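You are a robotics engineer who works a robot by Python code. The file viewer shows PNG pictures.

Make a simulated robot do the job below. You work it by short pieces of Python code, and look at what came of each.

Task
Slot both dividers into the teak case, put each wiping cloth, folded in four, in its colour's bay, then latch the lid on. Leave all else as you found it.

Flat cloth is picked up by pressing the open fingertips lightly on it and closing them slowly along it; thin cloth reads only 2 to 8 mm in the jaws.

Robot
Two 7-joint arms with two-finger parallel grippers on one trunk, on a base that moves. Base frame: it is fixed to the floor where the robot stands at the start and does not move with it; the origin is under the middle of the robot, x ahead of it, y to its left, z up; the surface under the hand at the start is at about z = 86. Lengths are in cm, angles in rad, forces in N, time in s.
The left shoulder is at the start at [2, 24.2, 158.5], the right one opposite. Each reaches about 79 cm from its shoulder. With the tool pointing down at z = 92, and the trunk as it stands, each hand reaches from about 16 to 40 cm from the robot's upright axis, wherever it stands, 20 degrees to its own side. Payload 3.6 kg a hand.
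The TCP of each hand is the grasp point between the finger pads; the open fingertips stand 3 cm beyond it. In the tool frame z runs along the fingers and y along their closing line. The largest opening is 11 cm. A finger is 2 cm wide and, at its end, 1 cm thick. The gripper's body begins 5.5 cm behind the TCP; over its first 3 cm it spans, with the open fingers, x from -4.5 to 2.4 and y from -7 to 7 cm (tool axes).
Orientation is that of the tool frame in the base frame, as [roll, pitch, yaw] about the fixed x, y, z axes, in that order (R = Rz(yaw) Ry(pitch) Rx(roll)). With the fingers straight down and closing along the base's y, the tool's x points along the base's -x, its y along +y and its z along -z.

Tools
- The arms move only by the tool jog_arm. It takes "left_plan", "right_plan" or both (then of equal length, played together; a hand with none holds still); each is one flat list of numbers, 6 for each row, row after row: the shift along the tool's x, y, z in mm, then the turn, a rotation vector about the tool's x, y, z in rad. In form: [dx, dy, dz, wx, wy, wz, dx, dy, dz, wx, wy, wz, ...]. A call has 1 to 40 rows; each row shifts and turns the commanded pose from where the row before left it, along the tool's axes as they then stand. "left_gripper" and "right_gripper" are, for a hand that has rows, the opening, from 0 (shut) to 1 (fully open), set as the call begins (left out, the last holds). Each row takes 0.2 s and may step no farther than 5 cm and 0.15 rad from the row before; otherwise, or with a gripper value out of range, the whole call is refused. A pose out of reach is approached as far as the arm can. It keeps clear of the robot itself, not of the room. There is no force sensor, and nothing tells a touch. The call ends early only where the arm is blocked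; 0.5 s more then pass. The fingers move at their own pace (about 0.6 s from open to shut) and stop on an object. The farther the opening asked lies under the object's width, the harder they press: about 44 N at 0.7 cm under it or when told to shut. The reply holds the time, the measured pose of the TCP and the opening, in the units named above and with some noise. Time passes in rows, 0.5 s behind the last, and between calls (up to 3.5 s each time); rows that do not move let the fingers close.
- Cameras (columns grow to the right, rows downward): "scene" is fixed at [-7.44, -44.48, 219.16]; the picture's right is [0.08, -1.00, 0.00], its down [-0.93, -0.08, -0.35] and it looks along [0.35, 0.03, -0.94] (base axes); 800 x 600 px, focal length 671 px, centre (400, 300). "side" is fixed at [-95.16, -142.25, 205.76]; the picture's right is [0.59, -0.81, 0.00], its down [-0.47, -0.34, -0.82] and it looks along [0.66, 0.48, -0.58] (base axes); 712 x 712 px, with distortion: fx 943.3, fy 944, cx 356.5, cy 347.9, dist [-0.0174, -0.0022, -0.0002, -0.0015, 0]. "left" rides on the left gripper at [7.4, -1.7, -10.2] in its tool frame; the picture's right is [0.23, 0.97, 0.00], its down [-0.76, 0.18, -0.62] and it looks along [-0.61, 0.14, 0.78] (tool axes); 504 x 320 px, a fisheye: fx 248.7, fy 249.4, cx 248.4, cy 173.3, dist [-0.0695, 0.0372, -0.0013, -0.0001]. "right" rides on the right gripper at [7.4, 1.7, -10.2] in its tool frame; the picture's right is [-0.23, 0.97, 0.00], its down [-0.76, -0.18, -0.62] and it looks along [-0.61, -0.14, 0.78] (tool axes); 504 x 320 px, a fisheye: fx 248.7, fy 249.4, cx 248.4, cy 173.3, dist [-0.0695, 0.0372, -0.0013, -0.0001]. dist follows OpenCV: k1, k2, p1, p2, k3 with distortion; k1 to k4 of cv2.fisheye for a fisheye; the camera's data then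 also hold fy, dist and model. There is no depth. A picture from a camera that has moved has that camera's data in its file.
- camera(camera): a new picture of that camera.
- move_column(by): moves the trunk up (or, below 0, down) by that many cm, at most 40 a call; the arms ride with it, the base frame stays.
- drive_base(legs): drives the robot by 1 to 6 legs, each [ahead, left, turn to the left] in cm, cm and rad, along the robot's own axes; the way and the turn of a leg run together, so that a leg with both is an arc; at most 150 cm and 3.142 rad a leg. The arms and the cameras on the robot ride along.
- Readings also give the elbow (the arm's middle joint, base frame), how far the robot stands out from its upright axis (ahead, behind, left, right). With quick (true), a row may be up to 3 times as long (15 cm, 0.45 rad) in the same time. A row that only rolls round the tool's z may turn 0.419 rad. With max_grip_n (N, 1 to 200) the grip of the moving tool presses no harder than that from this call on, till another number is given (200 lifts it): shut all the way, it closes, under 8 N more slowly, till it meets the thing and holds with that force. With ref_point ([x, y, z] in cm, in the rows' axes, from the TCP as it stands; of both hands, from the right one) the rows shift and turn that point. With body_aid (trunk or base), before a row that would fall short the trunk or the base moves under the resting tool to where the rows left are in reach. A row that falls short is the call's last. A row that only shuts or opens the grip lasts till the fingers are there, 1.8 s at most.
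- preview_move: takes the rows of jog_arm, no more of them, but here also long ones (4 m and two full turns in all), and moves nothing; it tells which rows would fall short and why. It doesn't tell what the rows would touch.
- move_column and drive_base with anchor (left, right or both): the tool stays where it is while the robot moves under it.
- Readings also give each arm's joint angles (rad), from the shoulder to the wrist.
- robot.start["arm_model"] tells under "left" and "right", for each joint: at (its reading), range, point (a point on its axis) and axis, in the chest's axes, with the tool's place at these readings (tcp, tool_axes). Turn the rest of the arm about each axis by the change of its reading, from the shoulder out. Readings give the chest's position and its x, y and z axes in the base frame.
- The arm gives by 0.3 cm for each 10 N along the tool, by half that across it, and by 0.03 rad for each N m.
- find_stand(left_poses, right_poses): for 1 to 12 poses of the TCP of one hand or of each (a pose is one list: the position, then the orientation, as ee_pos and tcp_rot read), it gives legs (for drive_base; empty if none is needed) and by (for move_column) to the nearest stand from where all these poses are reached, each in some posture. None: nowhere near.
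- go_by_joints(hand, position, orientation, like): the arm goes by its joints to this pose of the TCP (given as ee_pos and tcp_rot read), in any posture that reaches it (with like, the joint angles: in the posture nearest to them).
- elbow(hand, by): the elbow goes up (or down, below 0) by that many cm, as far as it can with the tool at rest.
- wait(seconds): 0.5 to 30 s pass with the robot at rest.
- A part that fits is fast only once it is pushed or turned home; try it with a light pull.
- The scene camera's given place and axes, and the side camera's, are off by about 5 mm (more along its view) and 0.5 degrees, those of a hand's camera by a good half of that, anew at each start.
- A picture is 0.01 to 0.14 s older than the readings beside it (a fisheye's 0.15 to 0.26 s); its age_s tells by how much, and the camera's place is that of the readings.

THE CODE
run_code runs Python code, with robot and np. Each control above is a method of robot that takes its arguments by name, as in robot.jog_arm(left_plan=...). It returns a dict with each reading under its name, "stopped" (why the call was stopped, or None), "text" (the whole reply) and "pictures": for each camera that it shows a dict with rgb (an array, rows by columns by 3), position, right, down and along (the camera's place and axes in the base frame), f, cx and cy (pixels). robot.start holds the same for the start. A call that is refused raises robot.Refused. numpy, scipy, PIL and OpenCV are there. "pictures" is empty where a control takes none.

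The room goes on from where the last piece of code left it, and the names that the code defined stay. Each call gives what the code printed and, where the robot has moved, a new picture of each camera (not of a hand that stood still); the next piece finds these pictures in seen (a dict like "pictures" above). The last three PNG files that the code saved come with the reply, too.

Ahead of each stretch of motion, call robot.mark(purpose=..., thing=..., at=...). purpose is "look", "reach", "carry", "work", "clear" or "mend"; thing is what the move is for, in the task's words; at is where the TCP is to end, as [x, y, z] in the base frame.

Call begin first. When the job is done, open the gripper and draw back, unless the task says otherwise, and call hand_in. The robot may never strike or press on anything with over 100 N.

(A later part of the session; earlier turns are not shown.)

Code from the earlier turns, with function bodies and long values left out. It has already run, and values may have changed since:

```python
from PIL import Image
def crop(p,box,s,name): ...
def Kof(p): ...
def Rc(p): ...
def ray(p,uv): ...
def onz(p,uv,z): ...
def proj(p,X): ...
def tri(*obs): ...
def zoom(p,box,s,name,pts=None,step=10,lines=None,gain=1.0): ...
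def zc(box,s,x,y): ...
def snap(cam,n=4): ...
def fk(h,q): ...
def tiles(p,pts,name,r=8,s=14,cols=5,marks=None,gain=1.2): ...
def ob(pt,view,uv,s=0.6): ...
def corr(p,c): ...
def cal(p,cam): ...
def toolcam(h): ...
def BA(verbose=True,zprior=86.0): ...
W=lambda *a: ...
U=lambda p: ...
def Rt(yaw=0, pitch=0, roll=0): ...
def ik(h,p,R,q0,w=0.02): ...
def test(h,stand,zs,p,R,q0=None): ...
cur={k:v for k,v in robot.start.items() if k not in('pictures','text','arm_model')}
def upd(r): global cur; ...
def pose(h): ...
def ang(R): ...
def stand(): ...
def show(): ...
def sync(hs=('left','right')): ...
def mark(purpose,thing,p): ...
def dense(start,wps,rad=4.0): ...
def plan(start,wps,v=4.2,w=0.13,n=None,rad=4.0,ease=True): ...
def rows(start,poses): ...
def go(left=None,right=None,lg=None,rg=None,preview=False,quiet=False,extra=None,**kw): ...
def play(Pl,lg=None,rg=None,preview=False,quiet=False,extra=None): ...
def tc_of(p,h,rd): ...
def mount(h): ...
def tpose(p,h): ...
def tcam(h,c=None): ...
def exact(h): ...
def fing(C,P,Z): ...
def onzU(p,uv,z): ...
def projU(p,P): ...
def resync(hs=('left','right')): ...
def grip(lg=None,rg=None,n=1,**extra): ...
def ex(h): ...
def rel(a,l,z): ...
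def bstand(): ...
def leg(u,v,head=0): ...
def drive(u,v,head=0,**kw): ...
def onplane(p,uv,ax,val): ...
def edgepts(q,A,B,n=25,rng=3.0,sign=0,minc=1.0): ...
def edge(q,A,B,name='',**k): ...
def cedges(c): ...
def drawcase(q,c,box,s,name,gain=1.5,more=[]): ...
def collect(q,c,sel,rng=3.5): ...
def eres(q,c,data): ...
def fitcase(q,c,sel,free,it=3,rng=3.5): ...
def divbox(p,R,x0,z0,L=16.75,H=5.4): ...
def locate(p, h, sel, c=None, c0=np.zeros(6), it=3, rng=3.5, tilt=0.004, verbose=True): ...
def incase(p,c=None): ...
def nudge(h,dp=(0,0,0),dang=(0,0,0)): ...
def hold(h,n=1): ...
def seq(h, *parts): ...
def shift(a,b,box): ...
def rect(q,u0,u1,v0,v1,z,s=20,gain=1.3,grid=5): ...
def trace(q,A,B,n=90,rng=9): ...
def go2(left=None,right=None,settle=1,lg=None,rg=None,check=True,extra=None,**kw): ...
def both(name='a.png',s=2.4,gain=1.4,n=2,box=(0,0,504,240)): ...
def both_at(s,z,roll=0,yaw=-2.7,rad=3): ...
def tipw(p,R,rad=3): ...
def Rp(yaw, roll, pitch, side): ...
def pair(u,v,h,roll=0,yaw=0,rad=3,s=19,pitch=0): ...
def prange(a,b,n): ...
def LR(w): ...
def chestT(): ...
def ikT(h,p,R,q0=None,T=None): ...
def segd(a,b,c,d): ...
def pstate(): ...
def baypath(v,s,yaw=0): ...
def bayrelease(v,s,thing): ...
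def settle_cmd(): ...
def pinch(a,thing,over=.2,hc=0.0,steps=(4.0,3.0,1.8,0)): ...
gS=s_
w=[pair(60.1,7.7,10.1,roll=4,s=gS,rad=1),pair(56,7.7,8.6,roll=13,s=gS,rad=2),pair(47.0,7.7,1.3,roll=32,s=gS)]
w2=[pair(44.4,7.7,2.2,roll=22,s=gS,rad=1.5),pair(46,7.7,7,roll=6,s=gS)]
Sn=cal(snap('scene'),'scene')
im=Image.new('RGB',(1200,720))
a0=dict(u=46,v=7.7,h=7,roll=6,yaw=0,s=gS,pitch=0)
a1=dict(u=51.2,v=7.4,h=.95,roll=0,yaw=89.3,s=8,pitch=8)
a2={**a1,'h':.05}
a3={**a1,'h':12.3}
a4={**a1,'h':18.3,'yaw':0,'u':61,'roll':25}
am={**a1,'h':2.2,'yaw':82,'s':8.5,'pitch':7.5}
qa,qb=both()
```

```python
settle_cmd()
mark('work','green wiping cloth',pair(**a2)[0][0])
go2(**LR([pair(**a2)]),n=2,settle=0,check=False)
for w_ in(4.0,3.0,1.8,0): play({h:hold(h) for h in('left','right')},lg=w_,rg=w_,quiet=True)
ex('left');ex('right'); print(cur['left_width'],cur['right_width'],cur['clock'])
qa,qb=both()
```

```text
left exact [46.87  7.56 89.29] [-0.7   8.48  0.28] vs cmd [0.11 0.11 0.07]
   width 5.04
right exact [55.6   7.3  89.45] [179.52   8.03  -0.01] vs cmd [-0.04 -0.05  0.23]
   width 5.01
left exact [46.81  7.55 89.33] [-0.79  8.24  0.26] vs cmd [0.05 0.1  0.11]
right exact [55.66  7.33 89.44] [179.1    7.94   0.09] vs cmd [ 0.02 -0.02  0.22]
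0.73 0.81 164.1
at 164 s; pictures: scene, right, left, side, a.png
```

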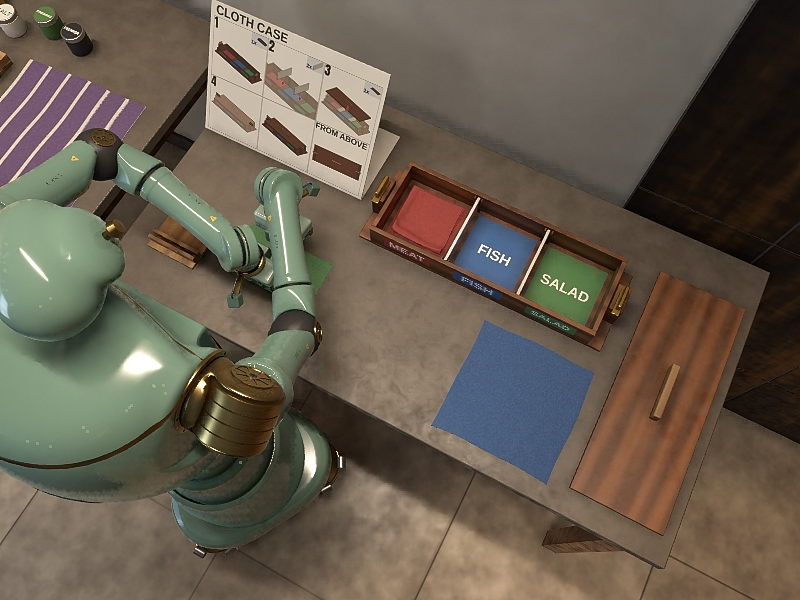

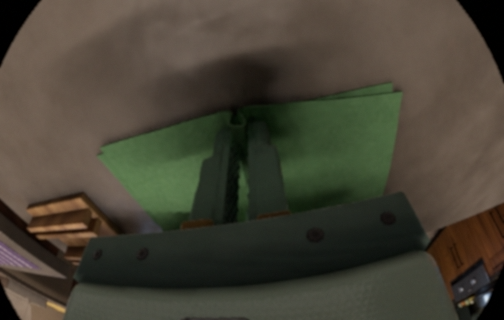

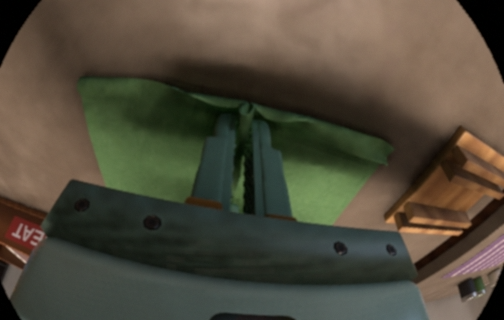

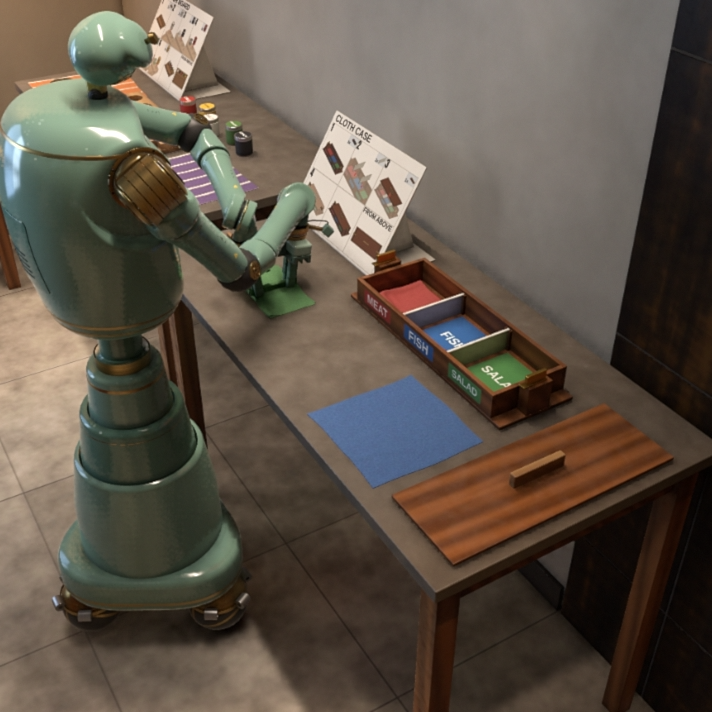

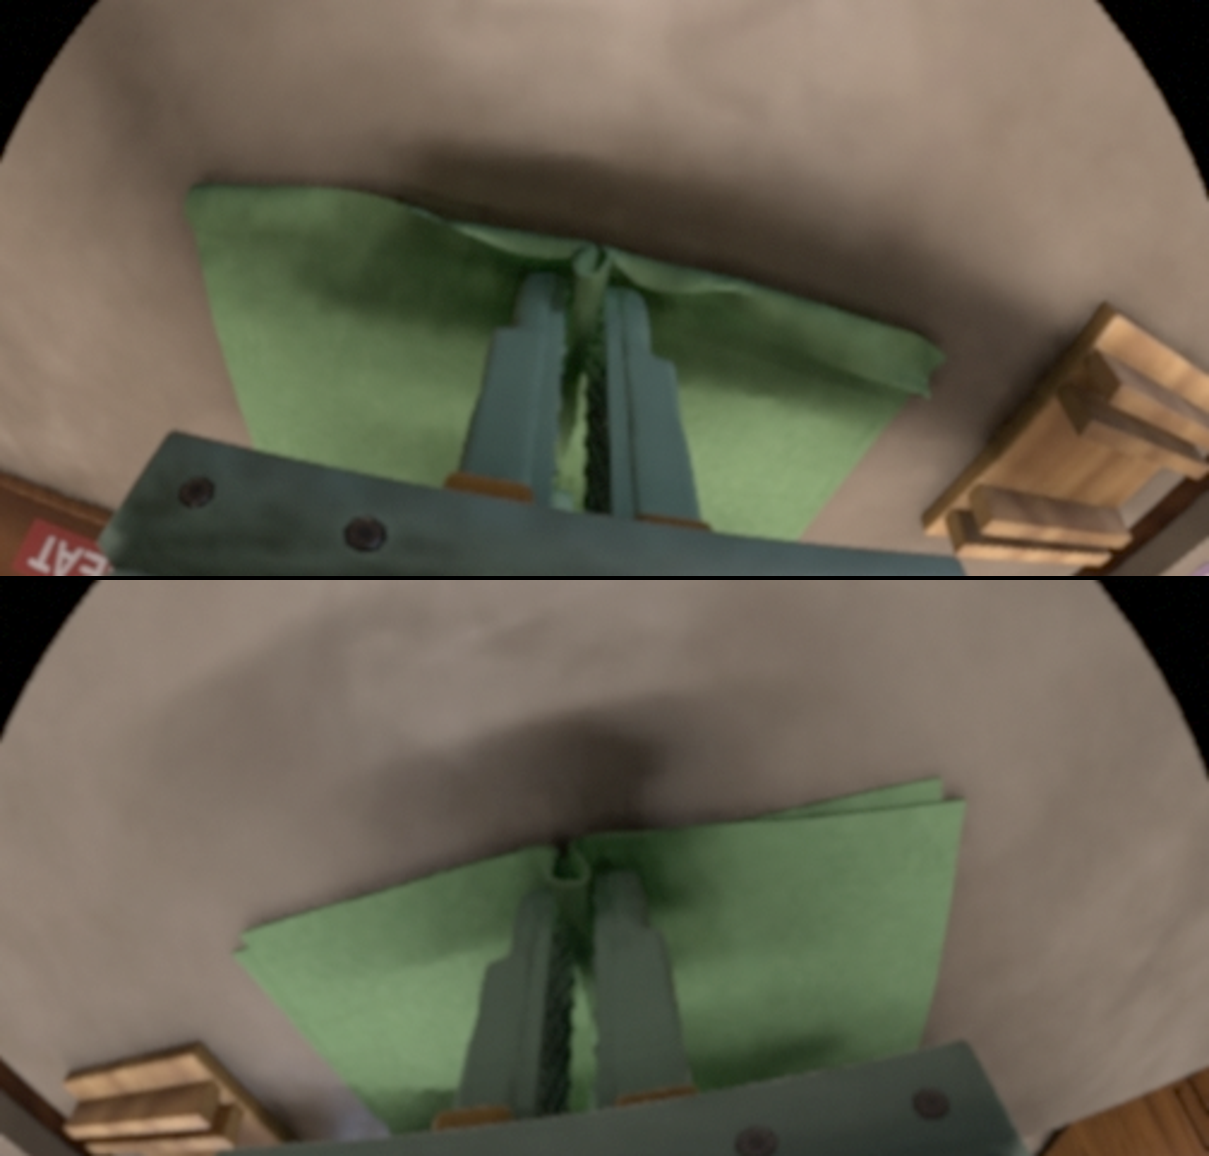

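```python
mark('carry','green wiping cloth',(70,-45.5,91))
go2(**LR([pair(**{**a1,'h':.8},rad=0)]),n=2,settle=0,check=False)
go2(**LR([pair(**a3)]),v=2,settle=1)
qa,qb=both()
zoom(snap('side',2),(230,200,350,330),7,'b.png',gain=1.3)
```

```text
left exact [46.87  7.55 89.96] [-0.86  8.33  0.18] vs cmd [ 0.12  0.09 -0.01]
   width 0.74
right exact [55.61  7.26 89.93] [179.05   8.     0.02] vs cmd [-0.04 -0.09 -0.04]
   width 0.8
left exact [ 46.74   7.72 101.54] [-0.85  8.33  0.19] vs cmd [-0.01  0.26  0.07]
   width 0.74
right exact [ 55.45   7.26 101.53] [179.13   7.96   0.03] vs cmd [-0.19 -0.09  0.06]
   width 0.8
at 168 s; pictures: scene, right, left, side, a.png, b.png
```

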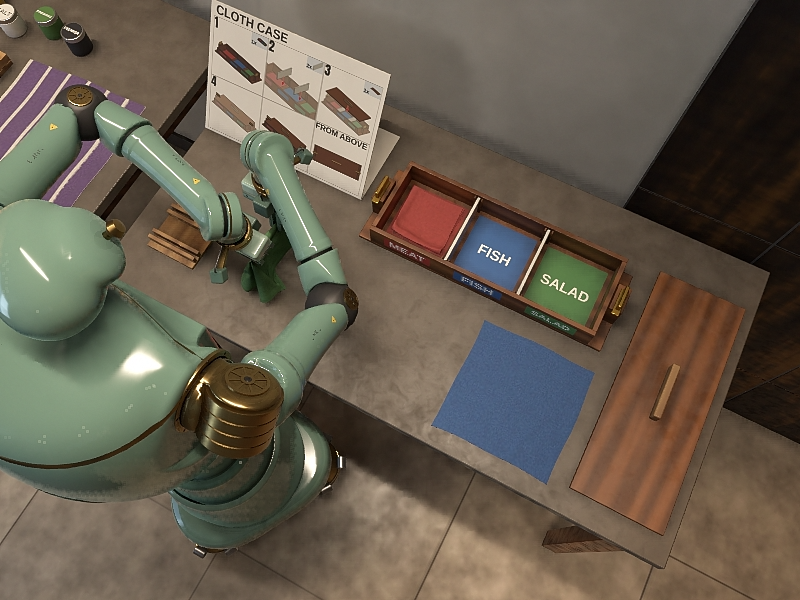

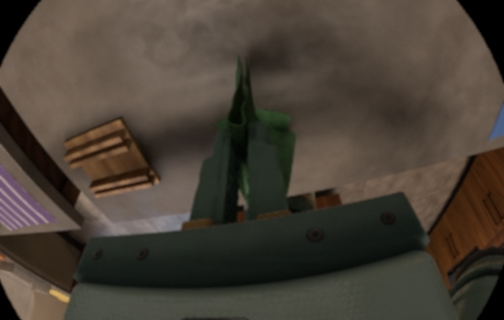

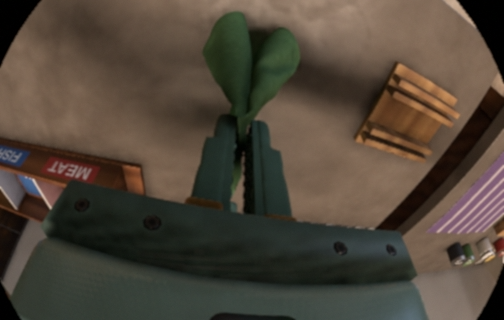

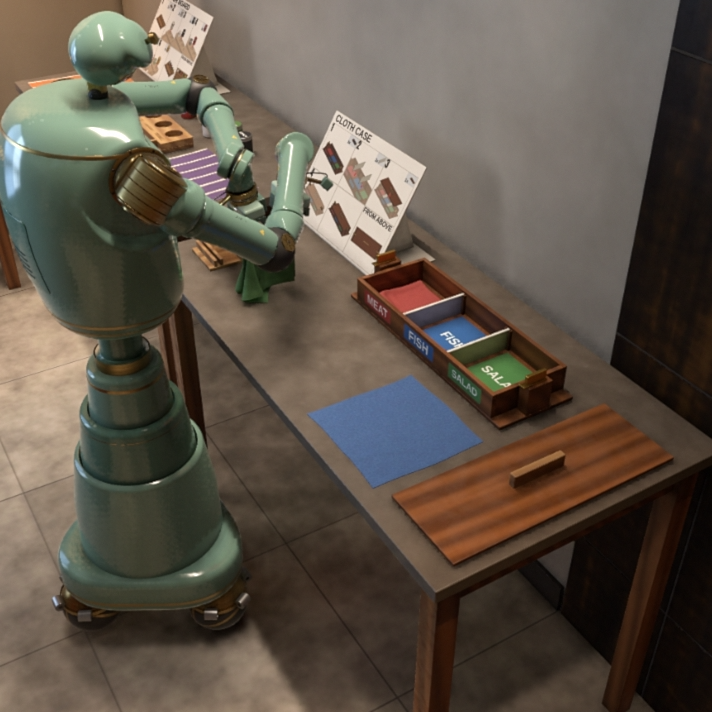

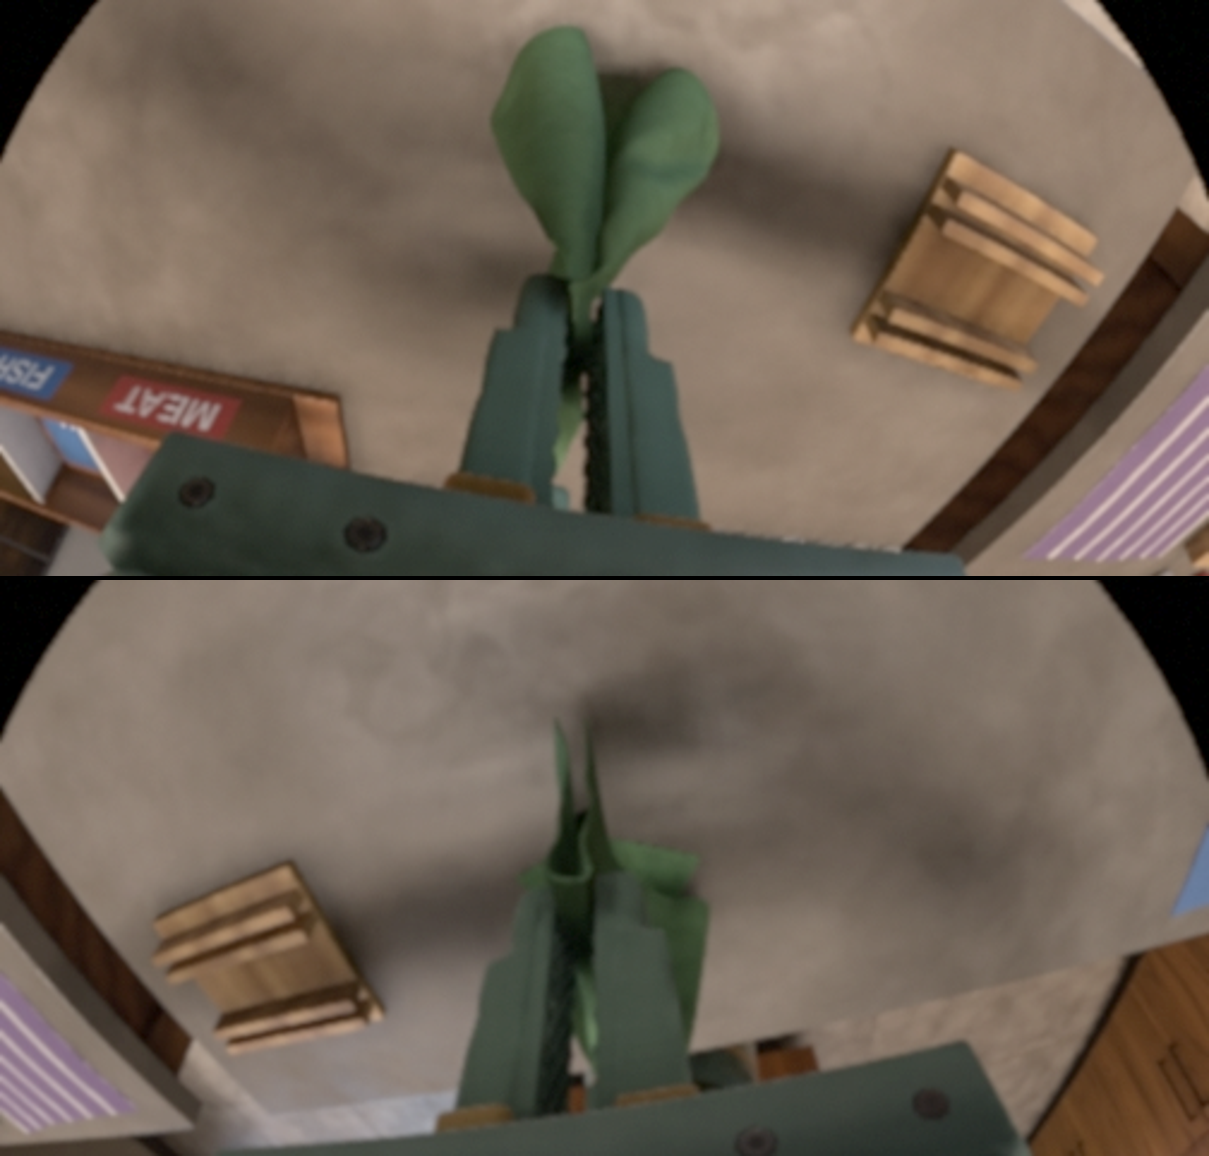

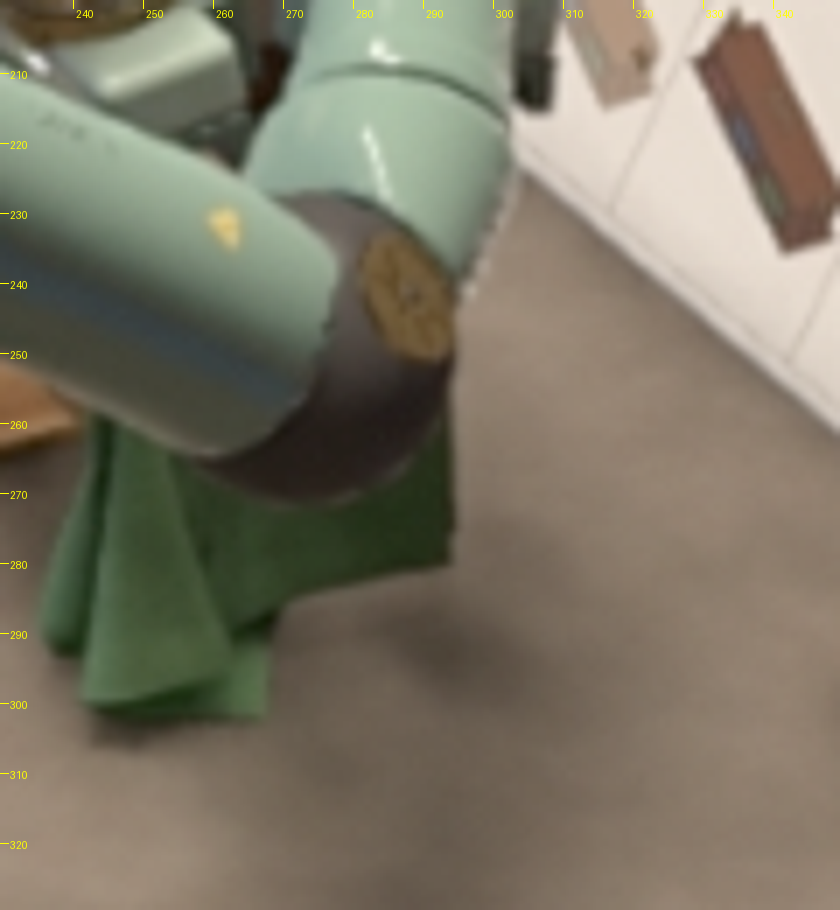

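```python
Sn=cal(snap('scene',6),'scene'); Dn=cal(snap('side',6),'side'); qa=cal(snap('left',6),'left'); qb=cal(snap('right',6),'right')
zoom(Sn,(215,200,315,315),9,'a.png',gain=1.9)
im=Image.new('RGB',(1260,900)); im.paste(zoom(qa,(190,0,310,170),5.2,None,gain=1.8),(0,0)); im.paste(zoom(qb,(190,40,310,210),5.2,None,gain=1.8),(630,0)); im.save('b.png')
zoom(Dn,(225,245,305,315),13,'c.png',gain=2)
```

```text
at 168 s; pictures: a.png, b.png, c.png
```

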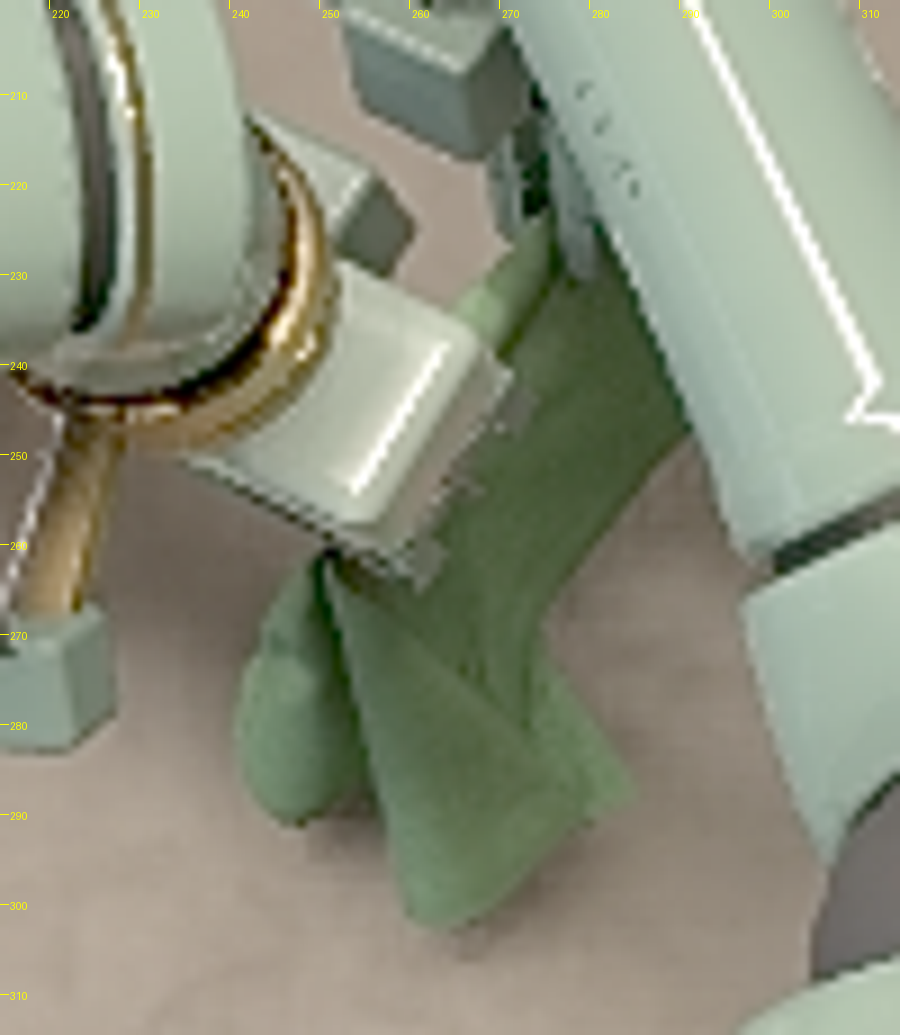

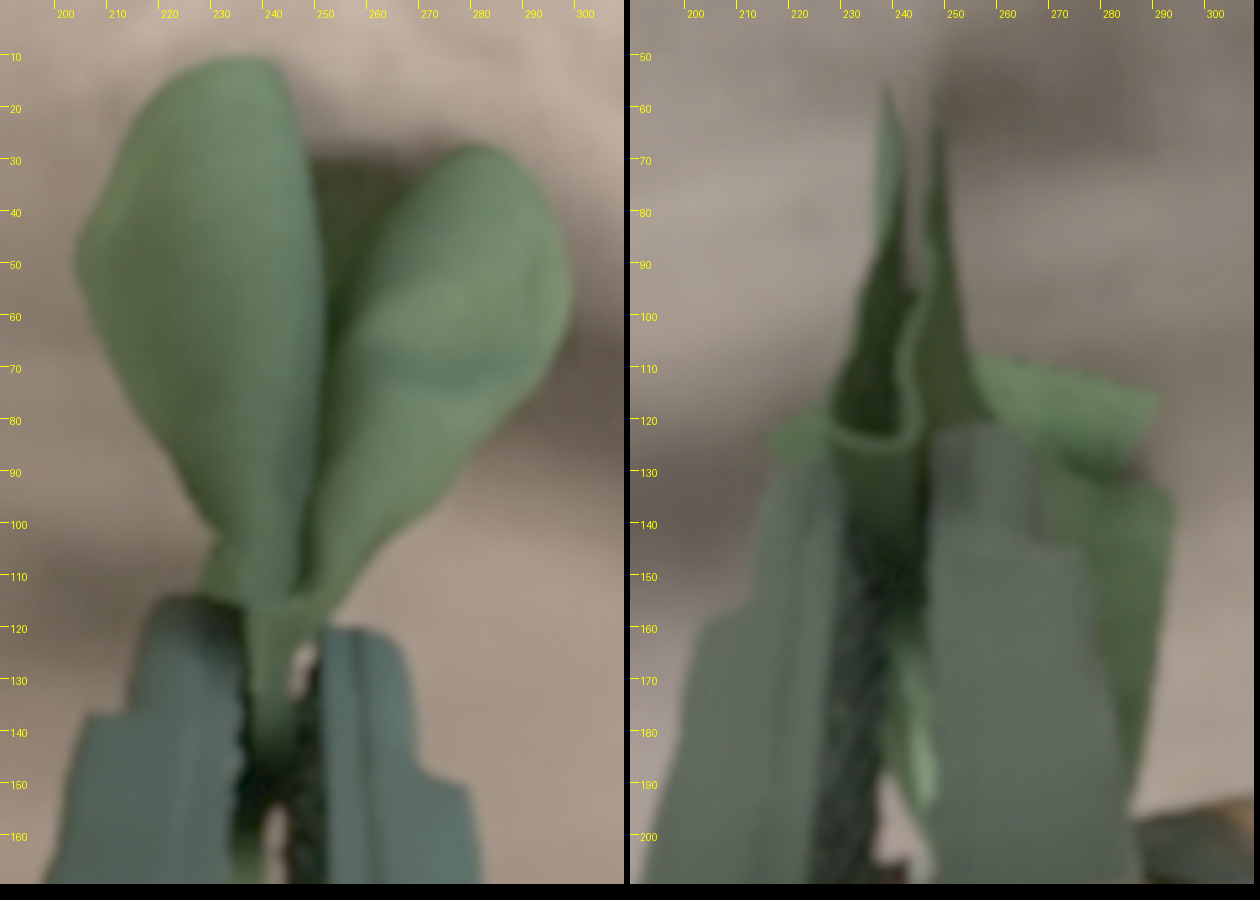

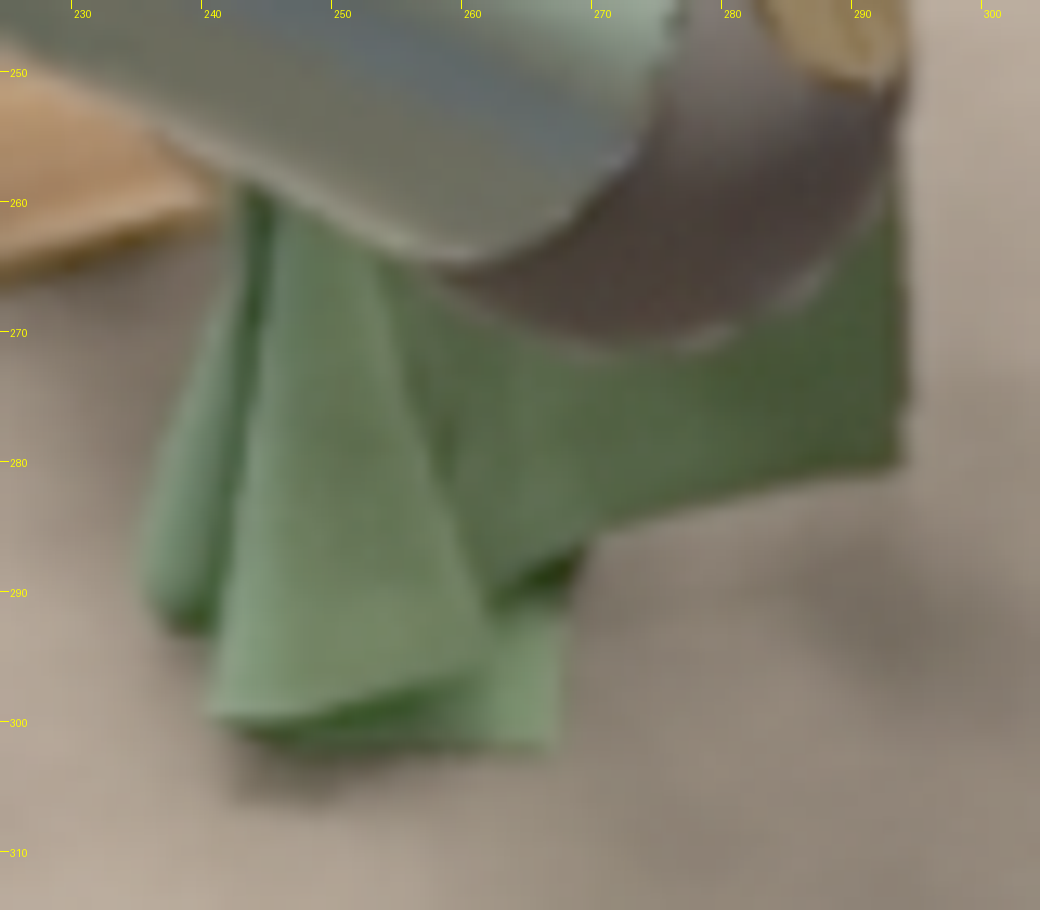

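```python
print(onzU(qb,[(291,116),(216,124),(257,108)],86.1), onzU(Dn,(267,302),86))
b1={**a3}; b2=dict(u=51.5,v=11,h=18.5,roll=0,yaw=0,s=8,pitch=8)
bm={**b1,'h':16,'yaw':80}
W1=[pair(**bm)]+prange(bm,b2,6)
W2=[pair(**{**b2,'v':8,'h':14.5}),pair(**{**b2,'v':-3,'h':9.5}),pair(**{**b2,'v':-12,'h':1.8})]
go(**LR(W1+W2),preview=True,v=2.5)
```

```text
[[47.39  3.22 86.1 ]
 [48.51 12.08 86.1 ]
 [49.41  6.9  86.1 ]] [47.53  3.2  86.  ]
25 rows: every row is in reach
at 168 s; pictures: scene, side
```

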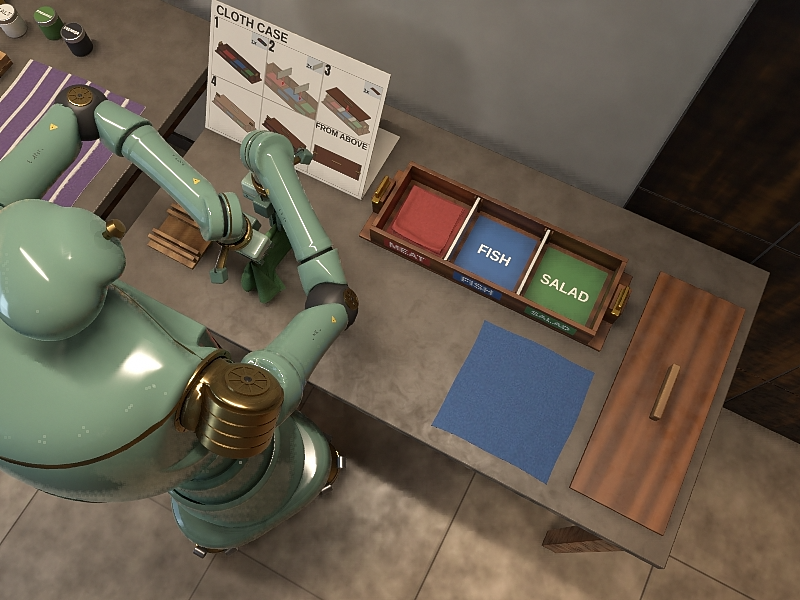

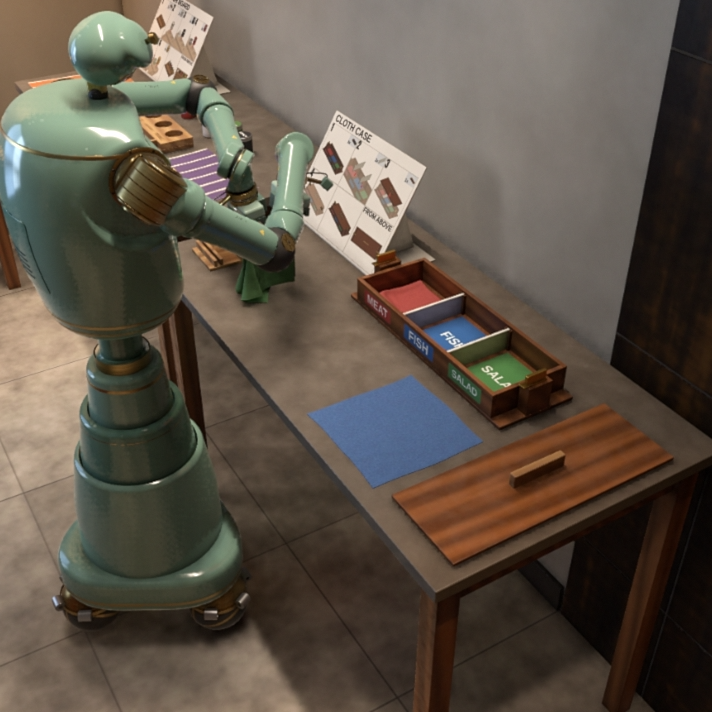

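```python
mark('mend','green wiping cloth',W2[-1][0][0])
go2(**LR(W1),v=2.5,w=.11,settle=1)
qa,qb=both()
zoom(snap('side',3),(220,190,340,320),7,'b.png',gain=1.6)
zoom(snap('scene',3),(190,190,320,320),7,'c.png',gain=1.6)
```

```text
left exact [ 51.42  15.52 107.73] [-89.96   8.13  -0.35] vs cmd [-0.08  0.07  0.06]
   width 0.23
right exact [ 51.56   6.33 107.7 ] [89.82  8.09  0.12] vs cmd [ 0.06 -0.23  0.03]
   width 0.22
at 174 s; pictures: scene, right, left, side, a.png, b.png, c.png
```

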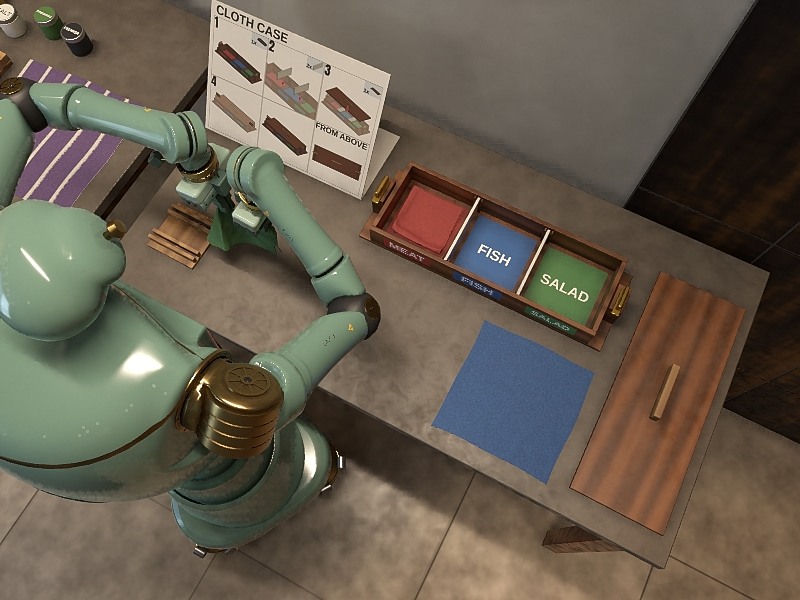

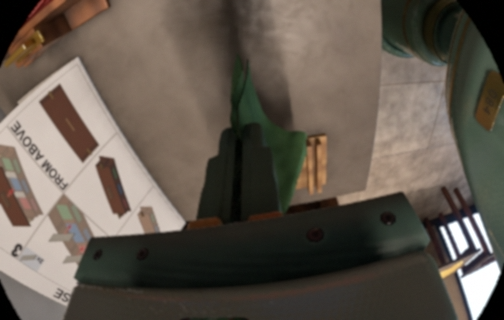

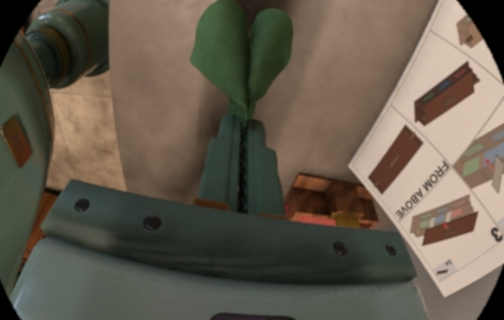

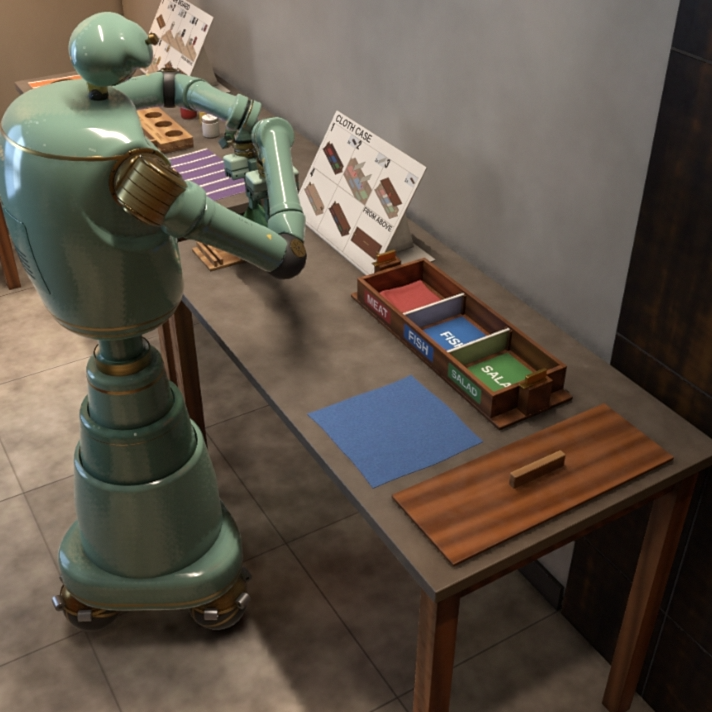

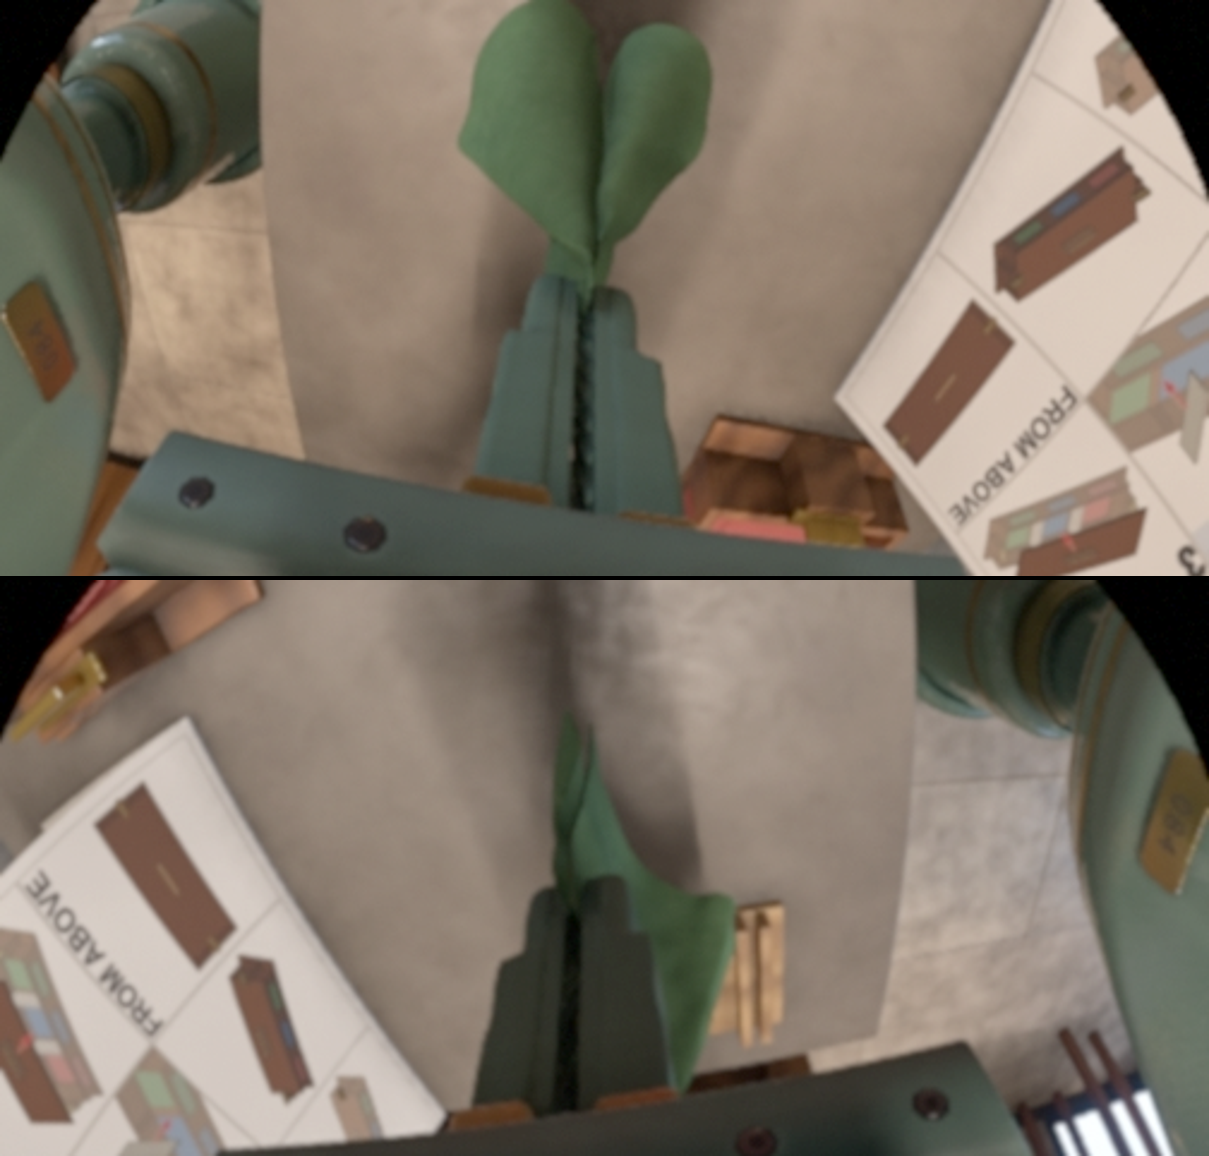

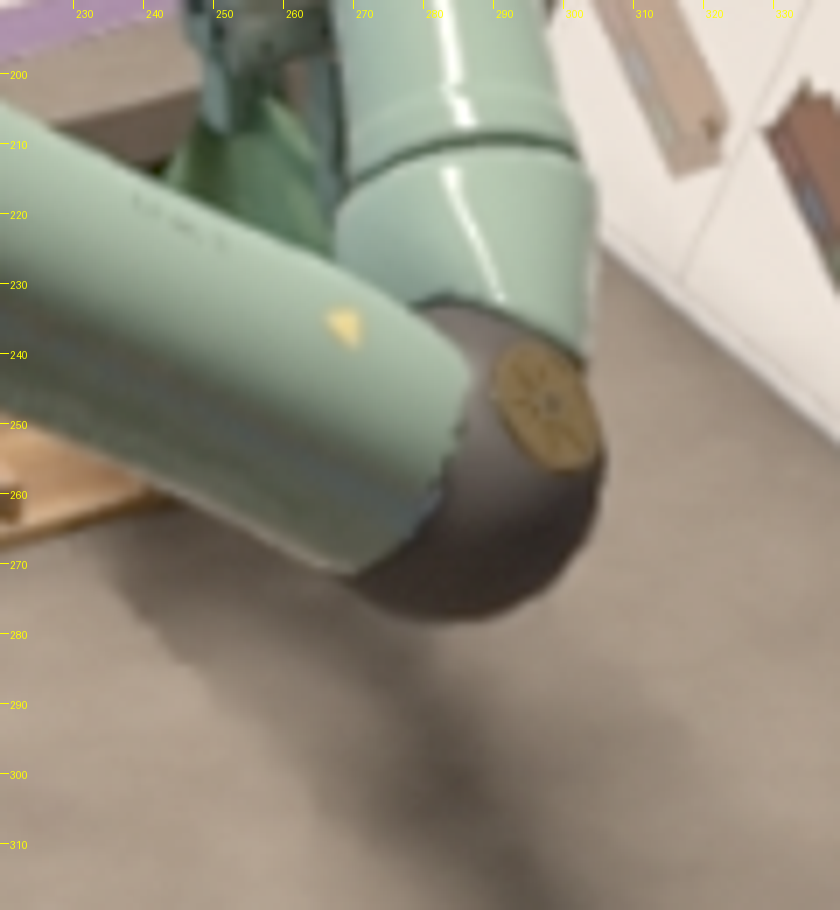

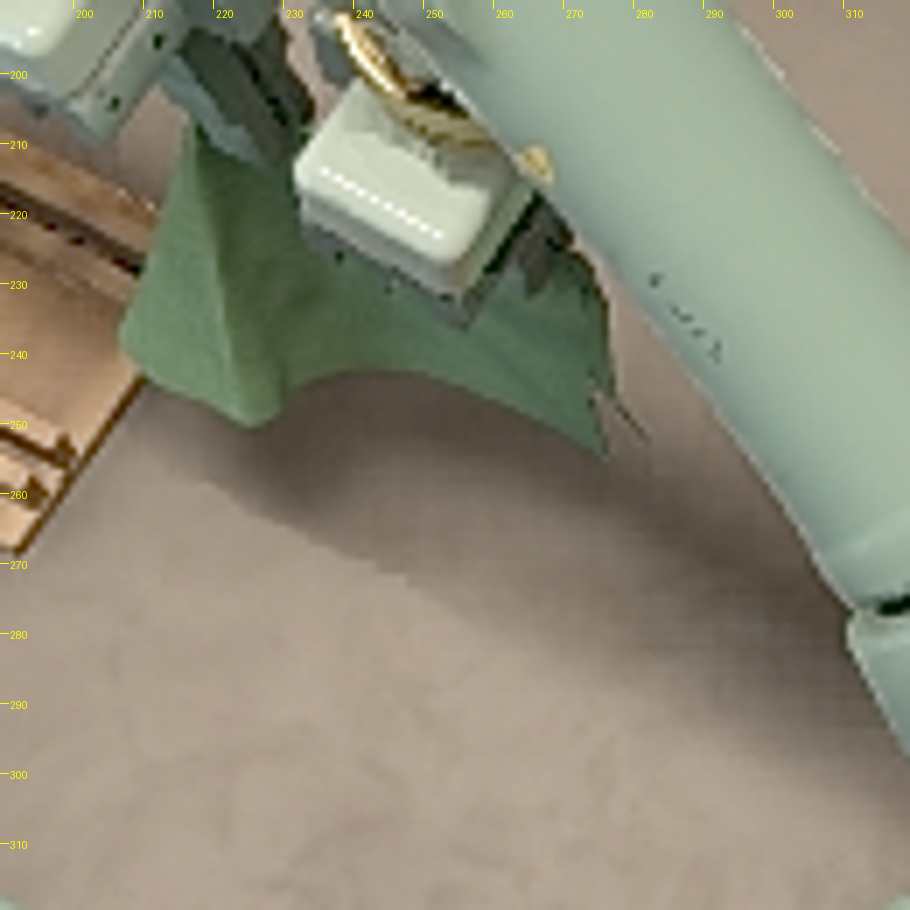

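```python
print(projU(Sn,[(51.5,15,88),(51.5,15,94),(47,16,90),(47,16,94)]))
go2(**LR(W2[:2]),v=1.8,settle=1)
qa,qb=both()
zoom(snap('side',3),(230,220,370,350),7,'b.png',gain=1.6)
zoom(snap('scene',3),(210,200,360,330),7,'c.png',gain=1.6)
```

```text
[[247.26 245.76]
 [241.2  233.3 ]
 [229.88 256.58]
 [225.34 248.49]]
left exact [51.37  1.56 98.72] [-89.99   8.23  -0.34] vs cmd [-0.13  0.12  0.06]
   width 0.23
right exact [51.49 -7.56 98.63] [89.75  8.31  0.08] vs cmd [-0.01 -0.11 -0.04]
   width 0.22
at 176 s; pictures: scene, right, left, side, a.png, b.png, c.png
```

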